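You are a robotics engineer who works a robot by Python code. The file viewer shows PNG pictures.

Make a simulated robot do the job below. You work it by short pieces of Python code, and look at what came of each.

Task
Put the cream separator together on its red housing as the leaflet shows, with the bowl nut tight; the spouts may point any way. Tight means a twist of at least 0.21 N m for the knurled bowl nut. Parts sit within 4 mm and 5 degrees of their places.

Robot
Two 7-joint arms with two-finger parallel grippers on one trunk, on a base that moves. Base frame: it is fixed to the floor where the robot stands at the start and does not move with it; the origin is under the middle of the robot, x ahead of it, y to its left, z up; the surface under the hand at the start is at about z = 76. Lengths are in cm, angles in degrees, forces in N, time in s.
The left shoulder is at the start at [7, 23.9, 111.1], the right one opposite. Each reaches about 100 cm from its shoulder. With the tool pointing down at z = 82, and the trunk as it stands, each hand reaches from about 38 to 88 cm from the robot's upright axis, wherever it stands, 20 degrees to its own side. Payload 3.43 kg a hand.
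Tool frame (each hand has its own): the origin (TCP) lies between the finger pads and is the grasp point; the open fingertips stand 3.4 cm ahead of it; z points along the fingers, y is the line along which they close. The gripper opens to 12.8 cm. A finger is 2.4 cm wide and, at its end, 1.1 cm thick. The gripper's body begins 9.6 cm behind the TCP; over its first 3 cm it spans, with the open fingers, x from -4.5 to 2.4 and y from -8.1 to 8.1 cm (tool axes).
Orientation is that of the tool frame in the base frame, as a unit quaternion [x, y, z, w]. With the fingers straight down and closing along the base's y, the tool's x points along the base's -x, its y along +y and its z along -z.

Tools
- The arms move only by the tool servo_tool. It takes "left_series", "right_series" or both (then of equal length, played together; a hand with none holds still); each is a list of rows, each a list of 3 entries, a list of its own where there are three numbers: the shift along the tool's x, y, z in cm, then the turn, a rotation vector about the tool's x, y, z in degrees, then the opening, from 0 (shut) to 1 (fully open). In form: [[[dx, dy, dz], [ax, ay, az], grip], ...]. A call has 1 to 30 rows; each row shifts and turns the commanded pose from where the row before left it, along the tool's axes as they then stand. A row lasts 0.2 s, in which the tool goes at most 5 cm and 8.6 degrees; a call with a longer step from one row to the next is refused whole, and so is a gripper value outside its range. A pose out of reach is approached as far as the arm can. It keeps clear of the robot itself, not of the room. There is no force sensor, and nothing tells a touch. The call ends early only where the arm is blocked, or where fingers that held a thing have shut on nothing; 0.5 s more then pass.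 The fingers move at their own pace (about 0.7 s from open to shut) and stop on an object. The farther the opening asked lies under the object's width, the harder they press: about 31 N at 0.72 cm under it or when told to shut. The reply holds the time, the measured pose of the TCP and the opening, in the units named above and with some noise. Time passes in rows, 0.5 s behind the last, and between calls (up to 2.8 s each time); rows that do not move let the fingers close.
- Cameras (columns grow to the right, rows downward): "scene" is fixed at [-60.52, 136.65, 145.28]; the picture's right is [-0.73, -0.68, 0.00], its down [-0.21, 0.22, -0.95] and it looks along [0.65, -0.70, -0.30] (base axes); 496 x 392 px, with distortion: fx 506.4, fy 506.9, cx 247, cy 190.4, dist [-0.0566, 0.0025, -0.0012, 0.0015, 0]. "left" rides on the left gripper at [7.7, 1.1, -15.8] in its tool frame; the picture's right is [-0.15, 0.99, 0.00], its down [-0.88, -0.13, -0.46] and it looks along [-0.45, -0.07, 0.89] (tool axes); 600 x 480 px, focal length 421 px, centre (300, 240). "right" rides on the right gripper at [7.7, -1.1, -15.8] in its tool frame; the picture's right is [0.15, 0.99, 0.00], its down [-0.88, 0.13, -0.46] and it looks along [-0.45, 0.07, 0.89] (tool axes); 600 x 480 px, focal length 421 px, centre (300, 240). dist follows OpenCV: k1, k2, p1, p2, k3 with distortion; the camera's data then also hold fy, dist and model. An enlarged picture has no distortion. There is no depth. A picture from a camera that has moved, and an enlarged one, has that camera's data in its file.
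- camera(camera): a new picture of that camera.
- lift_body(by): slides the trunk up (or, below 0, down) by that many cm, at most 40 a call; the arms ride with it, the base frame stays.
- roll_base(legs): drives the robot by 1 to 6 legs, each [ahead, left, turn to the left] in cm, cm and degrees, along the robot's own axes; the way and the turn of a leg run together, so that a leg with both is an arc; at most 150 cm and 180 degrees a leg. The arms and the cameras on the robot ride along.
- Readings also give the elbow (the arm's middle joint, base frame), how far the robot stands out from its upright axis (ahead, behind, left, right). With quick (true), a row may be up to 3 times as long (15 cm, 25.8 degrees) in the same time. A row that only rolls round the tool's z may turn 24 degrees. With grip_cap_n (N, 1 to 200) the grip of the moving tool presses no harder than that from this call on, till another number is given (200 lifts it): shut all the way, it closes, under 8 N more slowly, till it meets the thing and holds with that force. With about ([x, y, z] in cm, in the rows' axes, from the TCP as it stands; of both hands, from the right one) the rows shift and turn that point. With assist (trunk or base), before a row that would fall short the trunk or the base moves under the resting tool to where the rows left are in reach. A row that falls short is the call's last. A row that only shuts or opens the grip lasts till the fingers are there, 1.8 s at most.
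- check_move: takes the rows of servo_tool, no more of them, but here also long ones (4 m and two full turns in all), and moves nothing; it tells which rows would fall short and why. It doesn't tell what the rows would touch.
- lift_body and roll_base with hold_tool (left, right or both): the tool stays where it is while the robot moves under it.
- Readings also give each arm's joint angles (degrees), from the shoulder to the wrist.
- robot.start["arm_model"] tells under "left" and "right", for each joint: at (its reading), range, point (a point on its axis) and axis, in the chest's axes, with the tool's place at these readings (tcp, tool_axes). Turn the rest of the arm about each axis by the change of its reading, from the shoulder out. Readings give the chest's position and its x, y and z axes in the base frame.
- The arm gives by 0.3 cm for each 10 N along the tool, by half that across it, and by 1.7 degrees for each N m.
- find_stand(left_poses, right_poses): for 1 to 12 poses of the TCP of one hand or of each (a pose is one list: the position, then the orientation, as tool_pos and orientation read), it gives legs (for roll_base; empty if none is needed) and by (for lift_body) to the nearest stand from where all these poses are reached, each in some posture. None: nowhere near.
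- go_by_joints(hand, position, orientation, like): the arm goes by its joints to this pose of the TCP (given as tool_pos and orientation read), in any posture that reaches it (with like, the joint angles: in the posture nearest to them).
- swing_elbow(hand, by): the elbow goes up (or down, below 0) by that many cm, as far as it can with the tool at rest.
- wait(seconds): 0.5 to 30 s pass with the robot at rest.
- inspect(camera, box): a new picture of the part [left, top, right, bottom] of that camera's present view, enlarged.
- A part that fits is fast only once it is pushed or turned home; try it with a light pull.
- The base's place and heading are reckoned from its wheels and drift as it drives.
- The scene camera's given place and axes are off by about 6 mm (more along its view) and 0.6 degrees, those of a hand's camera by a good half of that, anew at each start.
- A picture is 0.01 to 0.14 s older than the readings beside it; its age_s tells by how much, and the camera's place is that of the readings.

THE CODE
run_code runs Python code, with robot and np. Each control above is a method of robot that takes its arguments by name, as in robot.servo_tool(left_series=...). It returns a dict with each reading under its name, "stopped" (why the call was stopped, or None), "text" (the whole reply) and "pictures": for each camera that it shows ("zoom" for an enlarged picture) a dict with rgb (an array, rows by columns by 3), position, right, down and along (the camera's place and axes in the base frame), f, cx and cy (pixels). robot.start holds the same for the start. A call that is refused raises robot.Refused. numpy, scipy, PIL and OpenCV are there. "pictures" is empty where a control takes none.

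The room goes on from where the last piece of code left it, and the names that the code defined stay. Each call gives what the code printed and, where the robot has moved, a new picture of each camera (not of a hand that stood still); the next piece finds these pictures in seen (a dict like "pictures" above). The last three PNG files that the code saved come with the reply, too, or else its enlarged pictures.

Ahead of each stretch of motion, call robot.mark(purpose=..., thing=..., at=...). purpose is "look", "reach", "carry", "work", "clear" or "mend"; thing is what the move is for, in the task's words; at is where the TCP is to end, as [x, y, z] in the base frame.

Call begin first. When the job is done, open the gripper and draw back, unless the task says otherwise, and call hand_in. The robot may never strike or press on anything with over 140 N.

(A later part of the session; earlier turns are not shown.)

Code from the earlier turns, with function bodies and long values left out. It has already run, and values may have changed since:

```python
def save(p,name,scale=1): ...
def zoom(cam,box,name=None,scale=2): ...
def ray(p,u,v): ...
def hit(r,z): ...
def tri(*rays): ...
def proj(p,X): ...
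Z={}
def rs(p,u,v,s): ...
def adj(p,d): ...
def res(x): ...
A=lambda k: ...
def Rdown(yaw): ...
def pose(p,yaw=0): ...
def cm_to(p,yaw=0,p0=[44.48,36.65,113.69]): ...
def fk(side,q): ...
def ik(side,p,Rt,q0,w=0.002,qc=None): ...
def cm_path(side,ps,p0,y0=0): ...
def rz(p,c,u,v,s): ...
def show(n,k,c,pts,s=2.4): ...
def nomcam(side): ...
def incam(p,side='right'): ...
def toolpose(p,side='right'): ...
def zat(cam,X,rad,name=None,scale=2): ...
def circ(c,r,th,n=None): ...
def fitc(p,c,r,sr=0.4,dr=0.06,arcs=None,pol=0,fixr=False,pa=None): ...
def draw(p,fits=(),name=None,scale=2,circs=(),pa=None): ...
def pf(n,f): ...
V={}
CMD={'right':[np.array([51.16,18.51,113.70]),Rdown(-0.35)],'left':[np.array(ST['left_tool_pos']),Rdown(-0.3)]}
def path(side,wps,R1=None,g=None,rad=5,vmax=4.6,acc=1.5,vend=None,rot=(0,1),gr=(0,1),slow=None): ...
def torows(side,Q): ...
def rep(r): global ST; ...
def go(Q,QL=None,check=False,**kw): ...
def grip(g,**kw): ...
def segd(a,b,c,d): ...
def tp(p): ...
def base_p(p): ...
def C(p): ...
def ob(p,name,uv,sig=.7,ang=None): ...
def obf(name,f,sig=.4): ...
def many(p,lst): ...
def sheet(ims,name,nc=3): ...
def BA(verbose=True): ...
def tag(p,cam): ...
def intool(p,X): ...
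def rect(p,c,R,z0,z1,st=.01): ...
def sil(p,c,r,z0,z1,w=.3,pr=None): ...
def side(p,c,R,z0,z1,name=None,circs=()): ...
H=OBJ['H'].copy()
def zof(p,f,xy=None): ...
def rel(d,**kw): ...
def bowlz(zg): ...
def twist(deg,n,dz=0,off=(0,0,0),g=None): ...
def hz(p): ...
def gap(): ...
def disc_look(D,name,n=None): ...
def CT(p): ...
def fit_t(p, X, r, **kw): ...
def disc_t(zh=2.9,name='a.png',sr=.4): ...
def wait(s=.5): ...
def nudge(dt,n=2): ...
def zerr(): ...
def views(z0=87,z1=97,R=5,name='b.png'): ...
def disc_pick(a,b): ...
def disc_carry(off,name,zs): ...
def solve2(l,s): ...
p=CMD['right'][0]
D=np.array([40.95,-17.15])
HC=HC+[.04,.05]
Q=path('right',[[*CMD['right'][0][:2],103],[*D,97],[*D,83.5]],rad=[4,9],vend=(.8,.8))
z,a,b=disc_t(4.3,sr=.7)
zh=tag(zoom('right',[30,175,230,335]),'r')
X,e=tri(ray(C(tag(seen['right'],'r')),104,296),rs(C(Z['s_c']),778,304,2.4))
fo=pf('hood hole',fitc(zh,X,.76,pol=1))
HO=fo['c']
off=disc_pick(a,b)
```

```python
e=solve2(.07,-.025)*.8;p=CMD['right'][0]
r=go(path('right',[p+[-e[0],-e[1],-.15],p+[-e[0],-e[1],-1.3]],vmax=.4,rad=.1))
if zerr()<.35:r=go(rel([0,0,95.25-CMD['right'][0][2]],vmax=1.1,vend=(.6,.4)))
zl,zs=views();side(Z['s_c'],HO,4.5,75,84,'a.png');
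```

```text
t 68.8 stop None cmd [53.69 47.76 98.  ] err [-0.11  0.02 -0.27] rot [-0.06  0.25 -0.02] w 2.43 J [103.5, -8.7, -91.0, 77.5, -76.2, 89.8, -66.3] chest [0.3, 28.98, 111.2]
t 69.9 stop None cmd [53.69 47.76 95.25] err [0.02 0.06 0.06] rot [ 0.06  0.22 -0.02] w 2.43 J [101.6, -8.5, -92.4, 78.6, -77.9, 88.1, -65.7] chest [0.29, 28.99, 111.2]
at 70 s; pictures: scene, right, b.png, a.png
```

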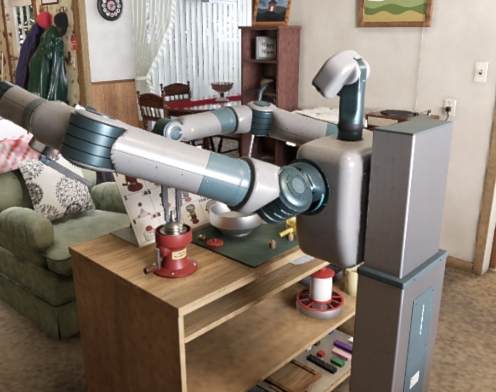

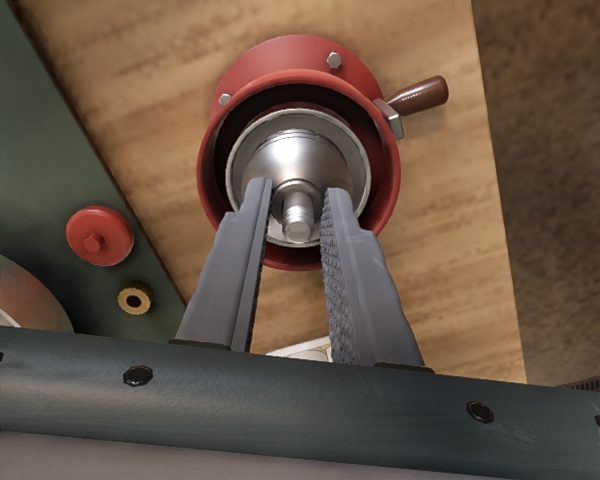

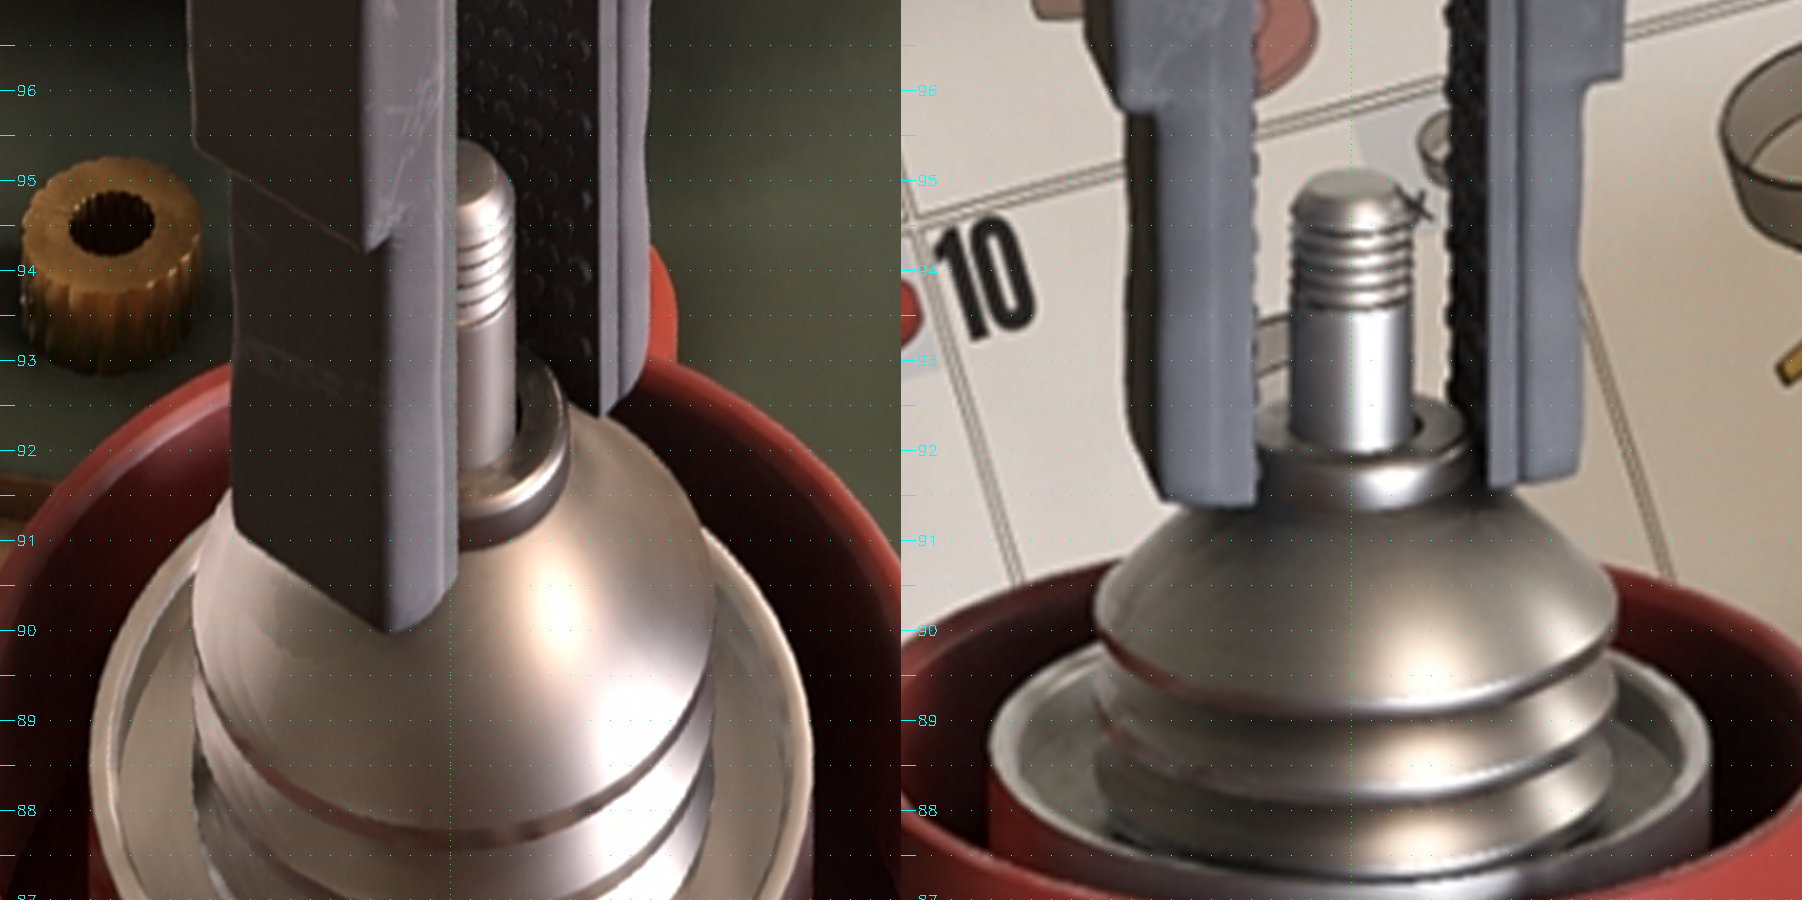

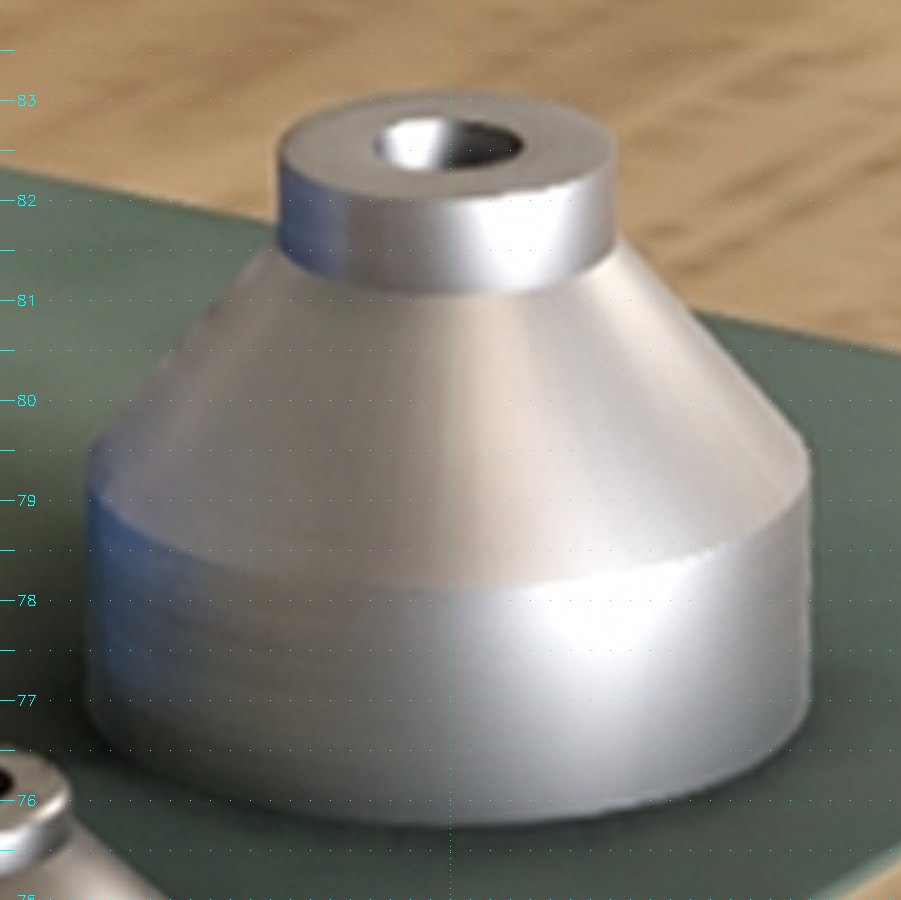

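```python
robot.mark(purpose='clear',thing='third disc',at=[53.7,47.8,101])
r=grip(5.4/12.8)
D=HO[:2]+[.03,0]
robot.mark(purpose='reach',thing='bowl hood',at=[*map(float,D),85.0])
Q=path('right',[[*CMD['right'][0][:2],103],[*D,98],[*D,86.9]],rad=[4,8],vend=(.8,.8))
if go(Q,check=True):r=go(Q)
def hood_t(zh,name='a.png',sr=.5):
    z=tag(zoom('right',[200,110,400,270]),'r')
    a=fit_t(z,[0,0,zh],.76,pol=1,sr=sr,dr=.03);b=fit_t(z,[*a['c'][:2],zh],1.69,sr=.1,dr=.04);c=fit_t(z,[*a['c'][:2],zh+3.25],3.62,sr=.15,dr=.06)
    print('hole',a['c'],round(a['r'],3),round(a['inl'],2),'neck',b['c'],round(b['r'],3),round(b['inl'],2),'shoulder',c['c'],round(c['r'],3),round(c['inl'],2));draw(z,[a,b,c],name);return z,a,b
z,a,b=hood_t(tp(tag(r['pictures'].get('right') or robot.camera(camera='right')['pictures']['right'],'r'))[0][2]-82.56);zl,zs=views()
```

```text
t 70.4 stop None cmd [53.69 47.76 95.25] err [-0.03 -0.12 -0.2 ] rot [-0.03  0.36 -0.02] w 5.37 J [101.4, -8.4, -92.5, 78.8, -78.1, 88.0, -65.7] chest [0.31, 28.98, 111.19]
24 every row is in reach
t 76.4 stop None cmd [ 41.06 -26.71  86.9 ] err [-0.24  0.25 -0.01] rot [ 0.06  0.22 -0.02] w 5.37 J [92.1, 91.2, -92.7, 117.2, -90.2, 89.6, -126.4] chest [0.18, 28.7, 110.9]
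hole [-0.32  -0.134  4.281] 0.757 0.85 neck [-0.333 -0.128  4.281] 1.675 0.78 shoulder [-0.362 -0.127  7.531] 3.623 0.84
at 76 s; pictures: scene, right, a.png, b.png
```

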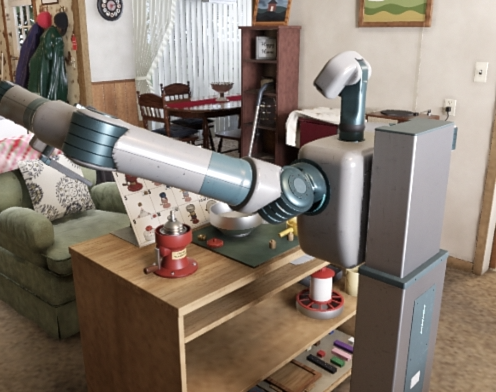

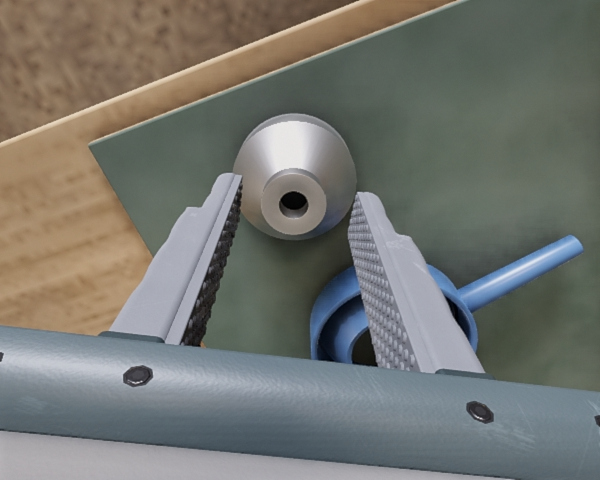

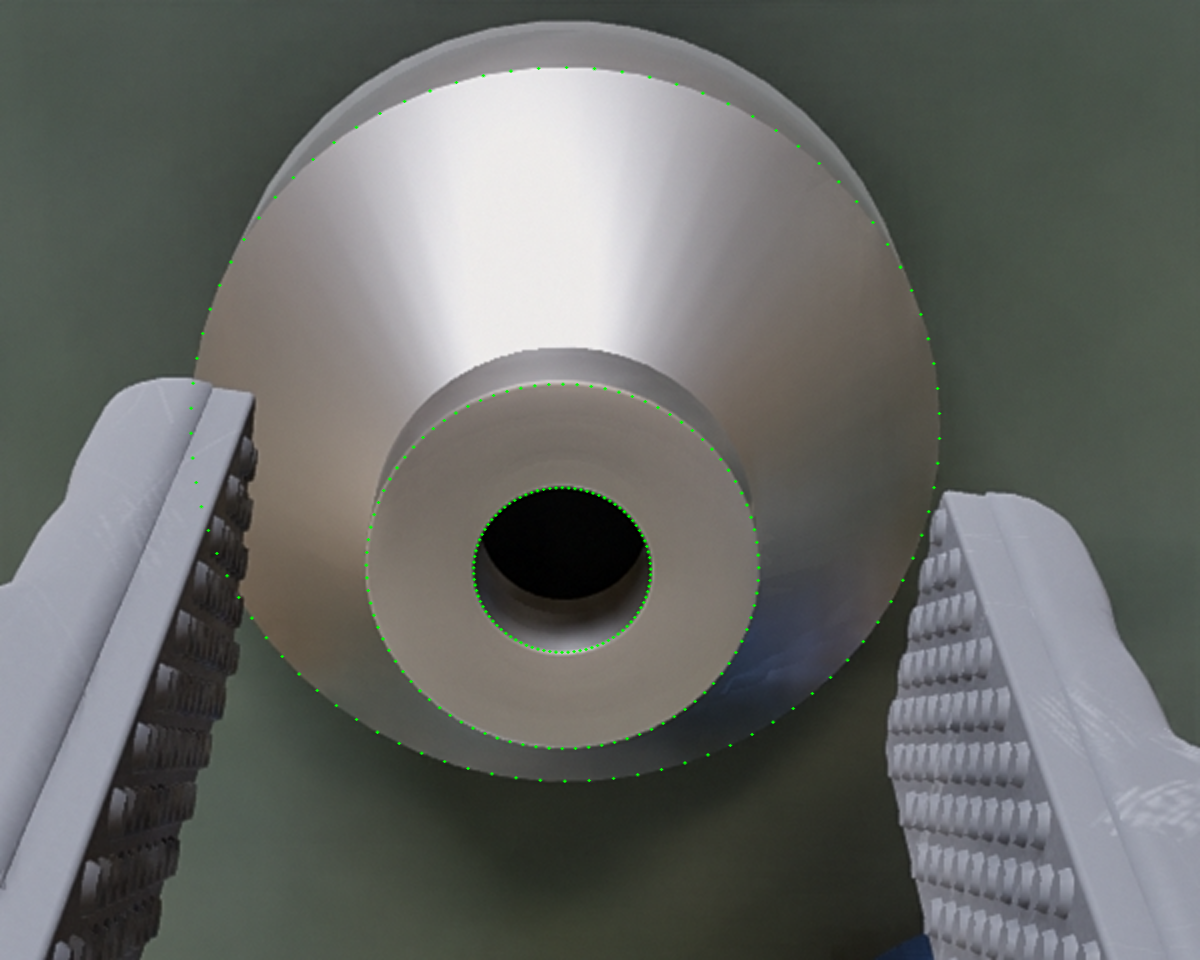

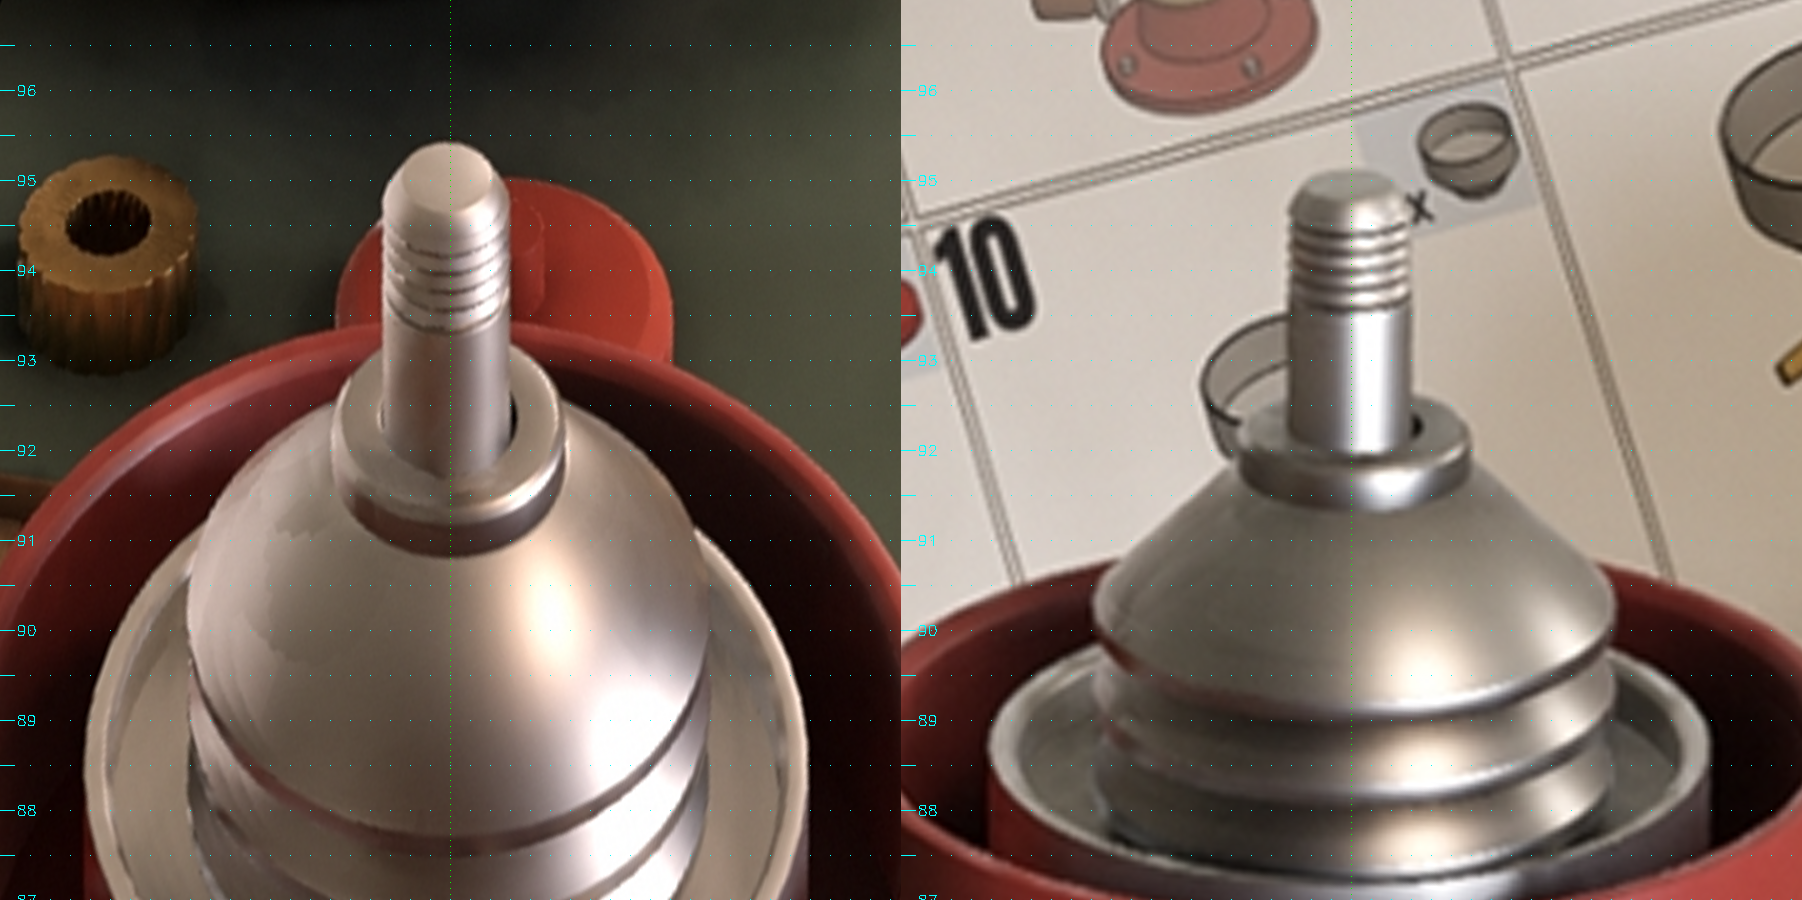

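```python
r=go(rel(CMD['right'][1].apply([-.2,-.08,1.82]),vmax=.9));z,a,b=hood_t(2.46,None)
r=grip(0);z,a,b=hood_t(2.46,None);assert 3.1<r['right_width']<3.5
off=a['c'][:2];T=HC-CMD['right'][1].apply([*off,0])[:2];p=CMD['right'][0]
robot.mark(purpose='carry',thing='bowl hood',at=[float(T[0]),float(T[1]),96.3])
Q=path('right',[[*p[:2],102],[*T,107],[*T,99.9]],rad=[9,3],slow=(.5,.8),vend=(1,.8))
assert go(Q,check=True);r=go(Q)
z,a,b=hood_t(2.46);zl,zs=views(87,99,5)
```

```text
t 77.5 stop None cmd [ 41.2  -26.87  85.08] err [-0.12  0.05  0.01] rot [ 0.08  0.33 -0.02] w 5.37 J [90.2, 90.9, -93.8, 116.3, -91.5, 86.9, -126.9] chest [0.18, 28.7, 110.9]
hole [ 0.057 -0.005  2.46 ] 0.758 0.81 neck [ 0.046 -0.     2.46 ] 1.676 0.79 shoulder [0.013 0.004 5.71 ] 3.624 0.76
t 78.6 stop None cmd [ 41.2  -26.87  85.08] err [-0.14  0.04 -0.01] rot [-0.06  0.25 -0.02] w 3.36 J [90.1, 91.0, -93.7, 116.5, -91.7, 86.9, -126.8] chest [0.18, 28.69, 110.9]
hole [ 0.021 -0.021  2.46 ] 0.76 0.8 neck [ 0.013 -0.017  2.46 ] 1.676 0.64 shoulder [-0.009 -0.009  5.71 ] 3.626 0.71
25 every row is in reach
t 84.8 stop None cmd [53.51 47.89 99.9 ] err [-0.33  0.14  0.05] rot [-0.03  0.36 -0.02] w 3.36 J [105.8, -8.8, -90.5, 77.1, -74.1, 90.6, -66.3] chest [0.36, 28.95, 111.15]
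hole [ 0.018 -0.022  2.46 ] 0.762 0.83 neck [ 0.023 -0.021  2.46 ] 1.683 0.74 shoulder [-0.02  -0.007  5.71 ] 3.63 0.62
at 85 s; pictures: scene, right, a.png, b.png
```

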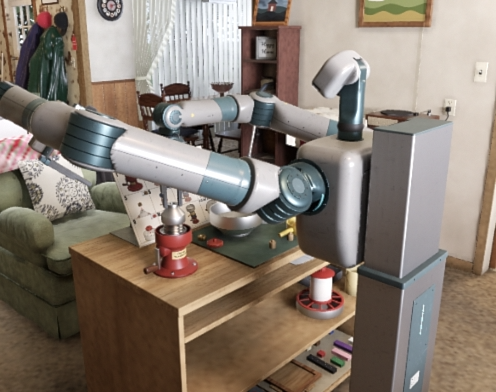

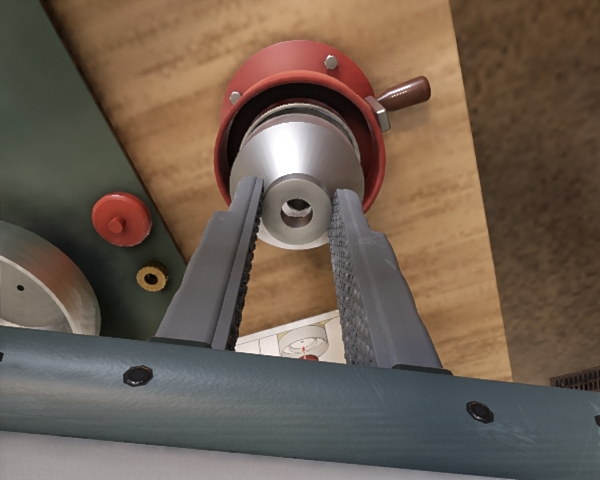

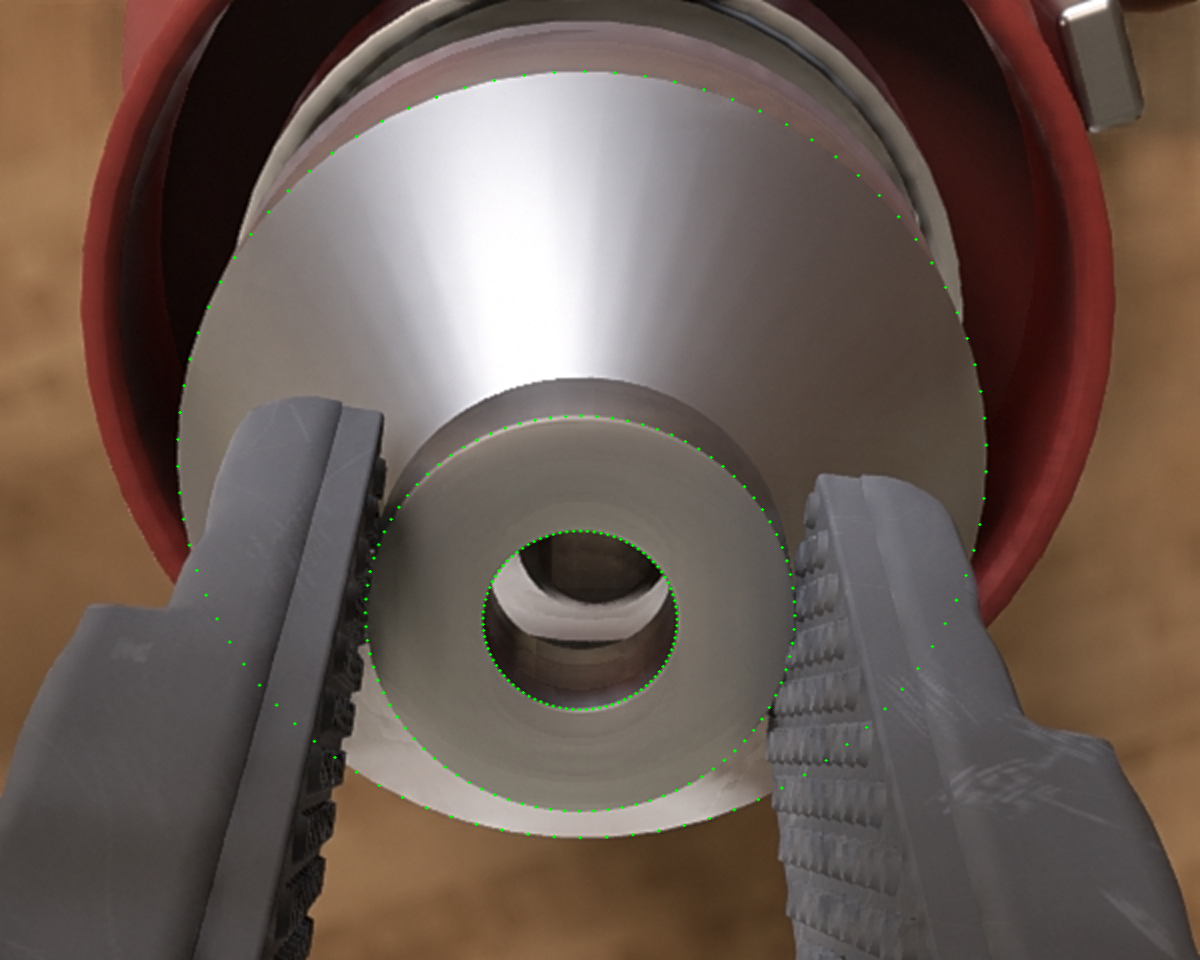

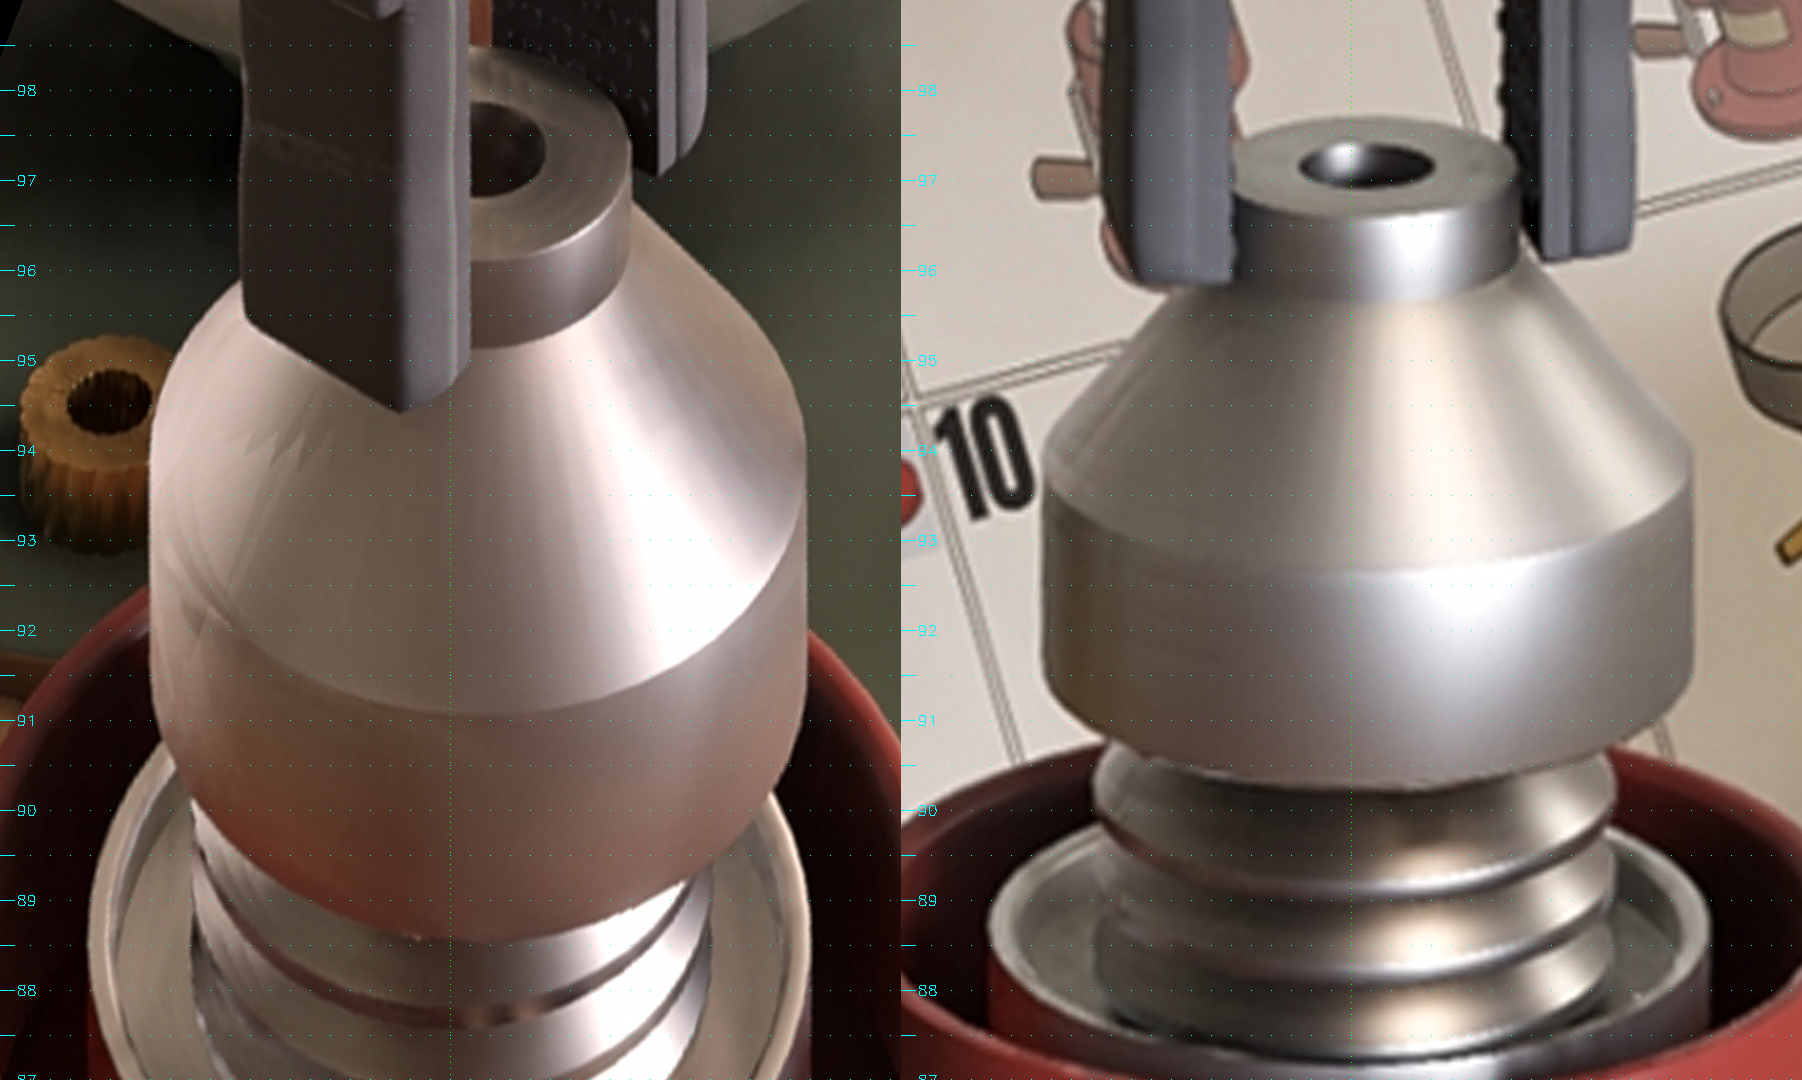

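```python
def lat(r1,za,zb,r0=5.6,zc=85.6,zd=88.3,w=.45):
    zm=(zb+zc)/2;R=max((zb-zc)/2+2.5,7);o=[]
    for cam in ['left','scene']:
        z=zat(cam,[*H,zm],R);o.append(sil(z,H,r1,za,zb,w=w,pr='part')[0]-sil(z,H,r0,zc,zd,w=.25,pr='ref')[0])
    e=solve2(*o);print('offset',e);return e
e=lat(3.62,92,93.7)
r=go(rel([.3,0,-.55],vmax=.35));e=lat(3.62,91.5,93.2)
```

```text
part l lat 0.305 r 3.641 dir [-0.99 -0.17]
ref l lat 0.025 r 5.573 dir [-0.99 -0.17]
part s lat 0.18 r 3.619 dir [-0.61 -0.79]
ref s lat -0.015 r 5.591 dir [-0.61 -0.79]
offset [-0.278 -0.029]
t 85.5 stop None cmd [53.81 47.89 99.35] err [-0.38  0.22 -0.02] rot [-0.03  0.36 -0.02] w 3.36 J [105.3, -9.0, -90.9, 76.5, -74.5, 90.3, -66.9] chest [0.37, 28.95, 111.15]
part l lat -0.055 r 3.651 dir [-0.99 -0.17]
ref l lat 0.015 r 5.583 dir [-0.99 -0.17]
part s lat -0.095 r 3.614 dir [-0.61 -0.79]
ref s lat -0.015 r 5.591 dir [-0.61 -0.79]
offset [0.062 0.053]
at 86 s; pictures: scene, right, 388_zoom.png, 391_zoom.png, 393_zoom.png
```

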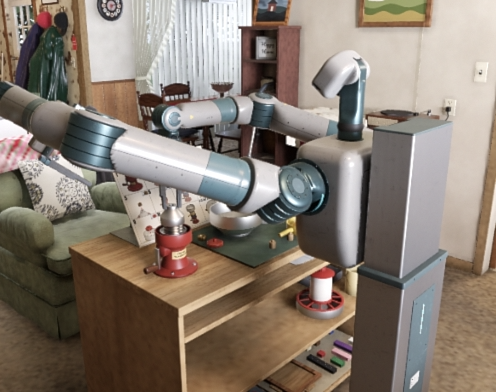

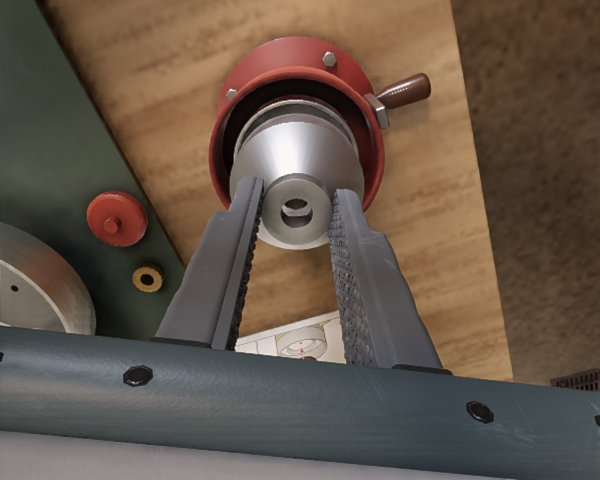

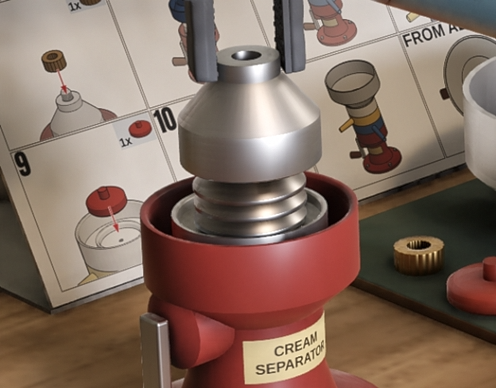

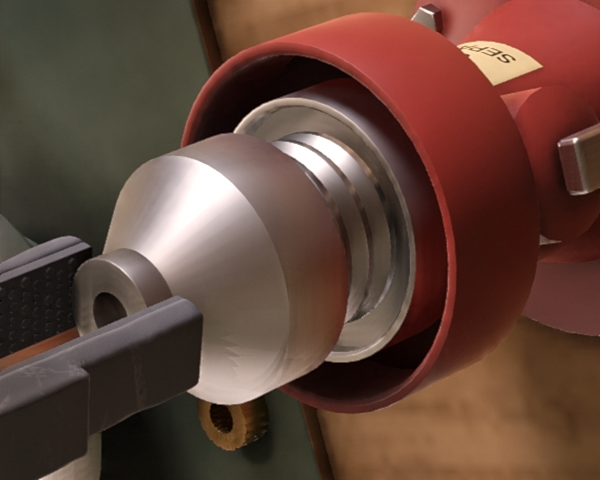

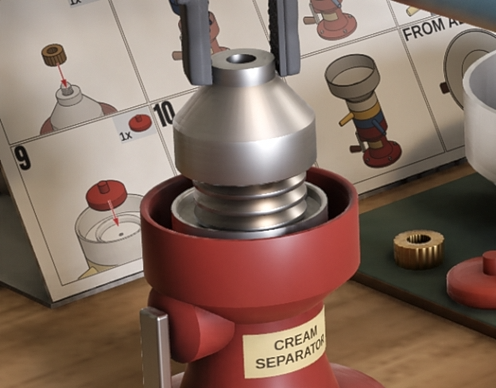

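```python
p=CMD['right'][0]
r=go(path('right',[p+[-.07,-.04,-.15],p+[-.09,-.04,-1.3]],vmax=.45,rad=.1))
if zerr()<.4:r=go(rel([-.05,0,-1.8],vmax=.55))
z,a,b=hood_t(2.46);zl,zs=views(86,96,5)
```

```text
t 86.7 stop None cmd [53.72 47.85 98.05] err [-0.05 -0.04 -0.12] rot [-0.03  0.36 -0.02] w 3.36 J [104.3, -8.9, -91.6, 77.2, -75.4, 89.4, -66.5] chest [0.37, 28.95, 111.15]
t 87.8 stop None cmd [53.67 47.85 96.25] err [-0.22  0.09  0.06] rot [ 0.06  0.22 -0.02] w 3.36 J [103.6, -8.8, -93.3, 78.1, -75.7, 87.5, -66.1] chest [0.34, 28.94, 111.2]
hole [ 0.018 -0.02   2.46 ] 0.764 0.61 neck [ 0.023 -0.021  2.46 ] 1.684 0.78 shoulder [-0.028 -0.006  5.71 ] 3.631 0.64
at 88 s; pictures: scene, right, a.png, b.png
```

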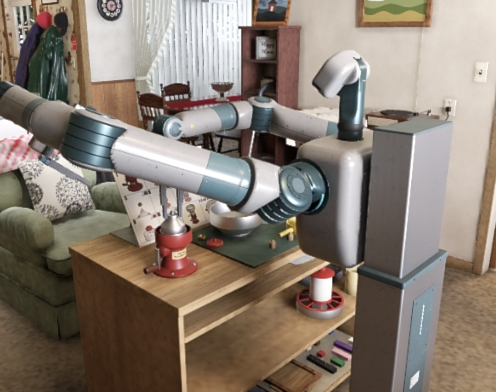

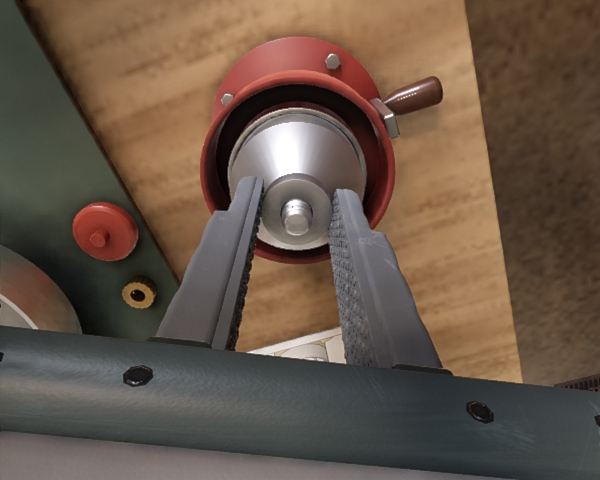

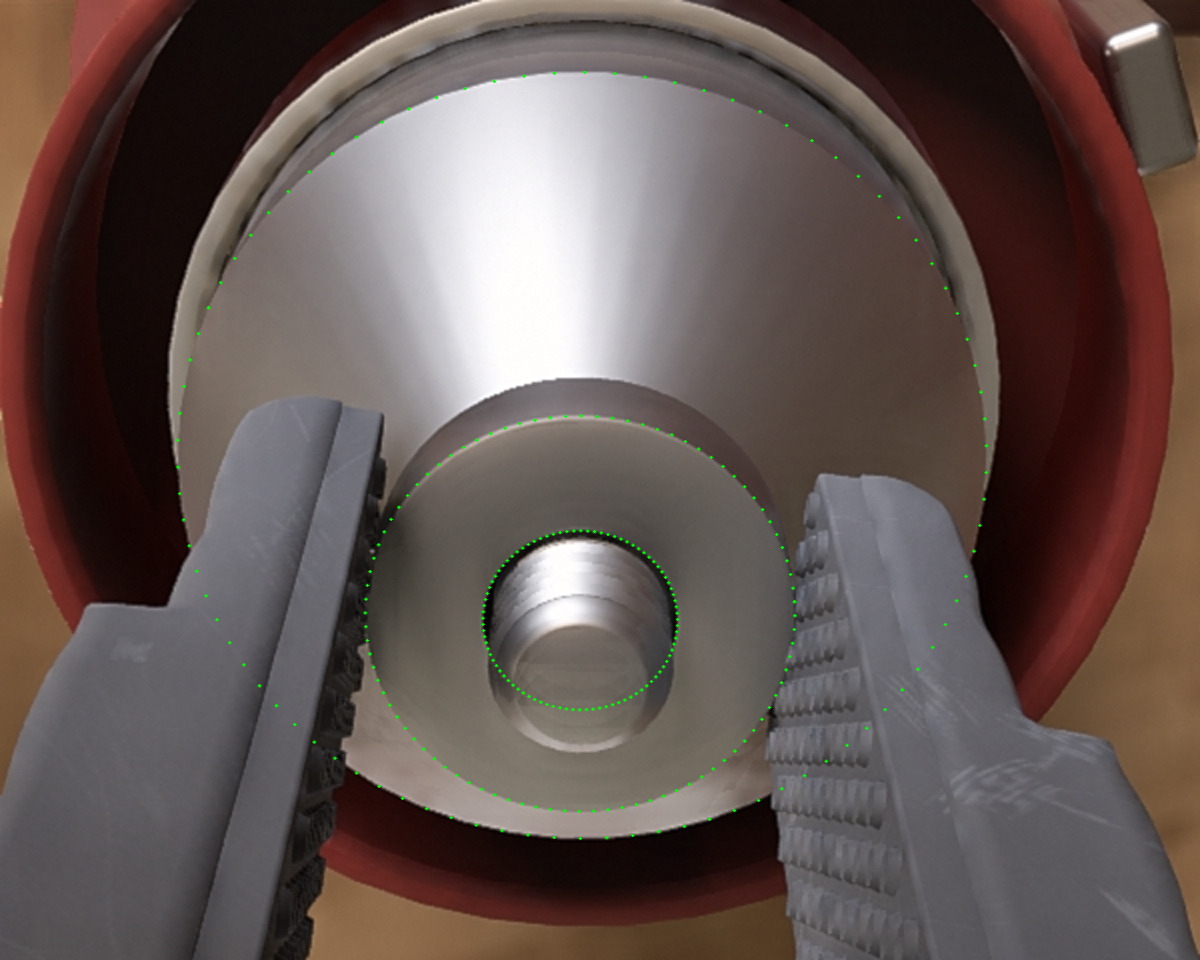

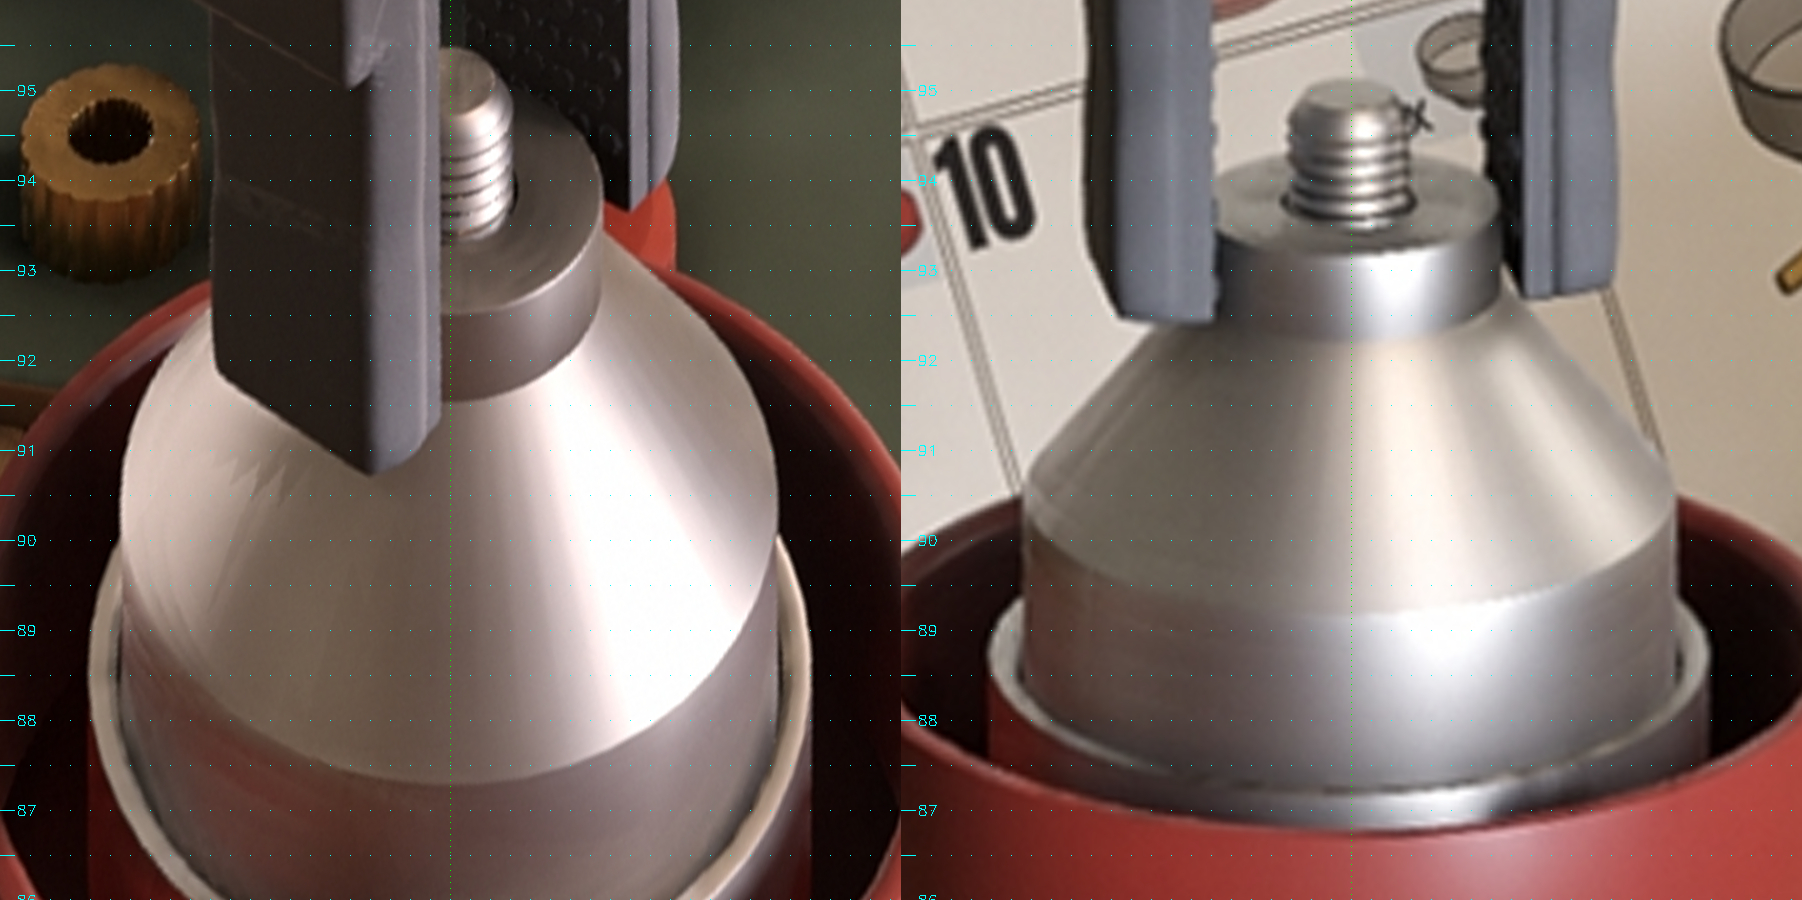

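```python
robot.mark(purpose='clear',thing='bowl hood',at=[53.6,47.8,101])
r=grip(4.7/12.8)
D=np.array([62.68,28.23])
robot.mark(purpose='reach',thing='bowl nut',at=[*map(float,D),80.5])
Q=path('right',[[*CMD['right'][0][:2],102],[*D,98],[*D,82.8]],Rdown(35),g=4.5/12.8,rad=[2.5,7],vend=(.8,.8),rot=(.1,.75))
if go(Q,check=True):r=go(Q)
def nut_t(zh,name='a.png',sr=.5):
    z=tag(zoom('right',[235,150,365,254]),'r')
    b=fit_t(z,[0,0,zh],1.47,sr=sr,dr=.04);a=fit_t(z,b['c'],.71,sr=.1,dr=.03)
    print('hole',a['c'],round(a['r'],3),round(a['inl'],2),'outer',b['c'],round(b['r'],3),round(b['inl'],2));draw(z,[a,b],name);return z,a,b
def now():return tp(tag(robot.camera(camera='right')['pictures']['right'],'r'))
z,a,b=nut_t(now()[0][2]-78.34);zl,zs=views(86,96)
```

```text
t 88.4 stop None cmd [53.67 47.85 96.25] err [-0.3   0.12 -0.07] rot [-0.03  0.36 -0.02] w 4.7 J [103.5, -8.8, -93.4, 78.1, -75.9, 87.4, -66.1] chest [0.37, 28.95, 111.18]
15 every row is in reach
t 91.9 stop None cmd [62.68 28.23 82.8 ] err [-0.21  0.08 -0.15] rot [-0.33 -0.1   0.06] w 4.41 J [89.2, 14.1, -95.7, 87.3, -90.8, 84.1, -142.1] chest [0.41, 28.92, 111.0]
hole [-0.121 -0.175  4.267] 0.729 0.65 outer [-0.12  -0.175  4.267] 1.488 0.55
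at 92 s; pictures: scene, right, a.png, b.png
```

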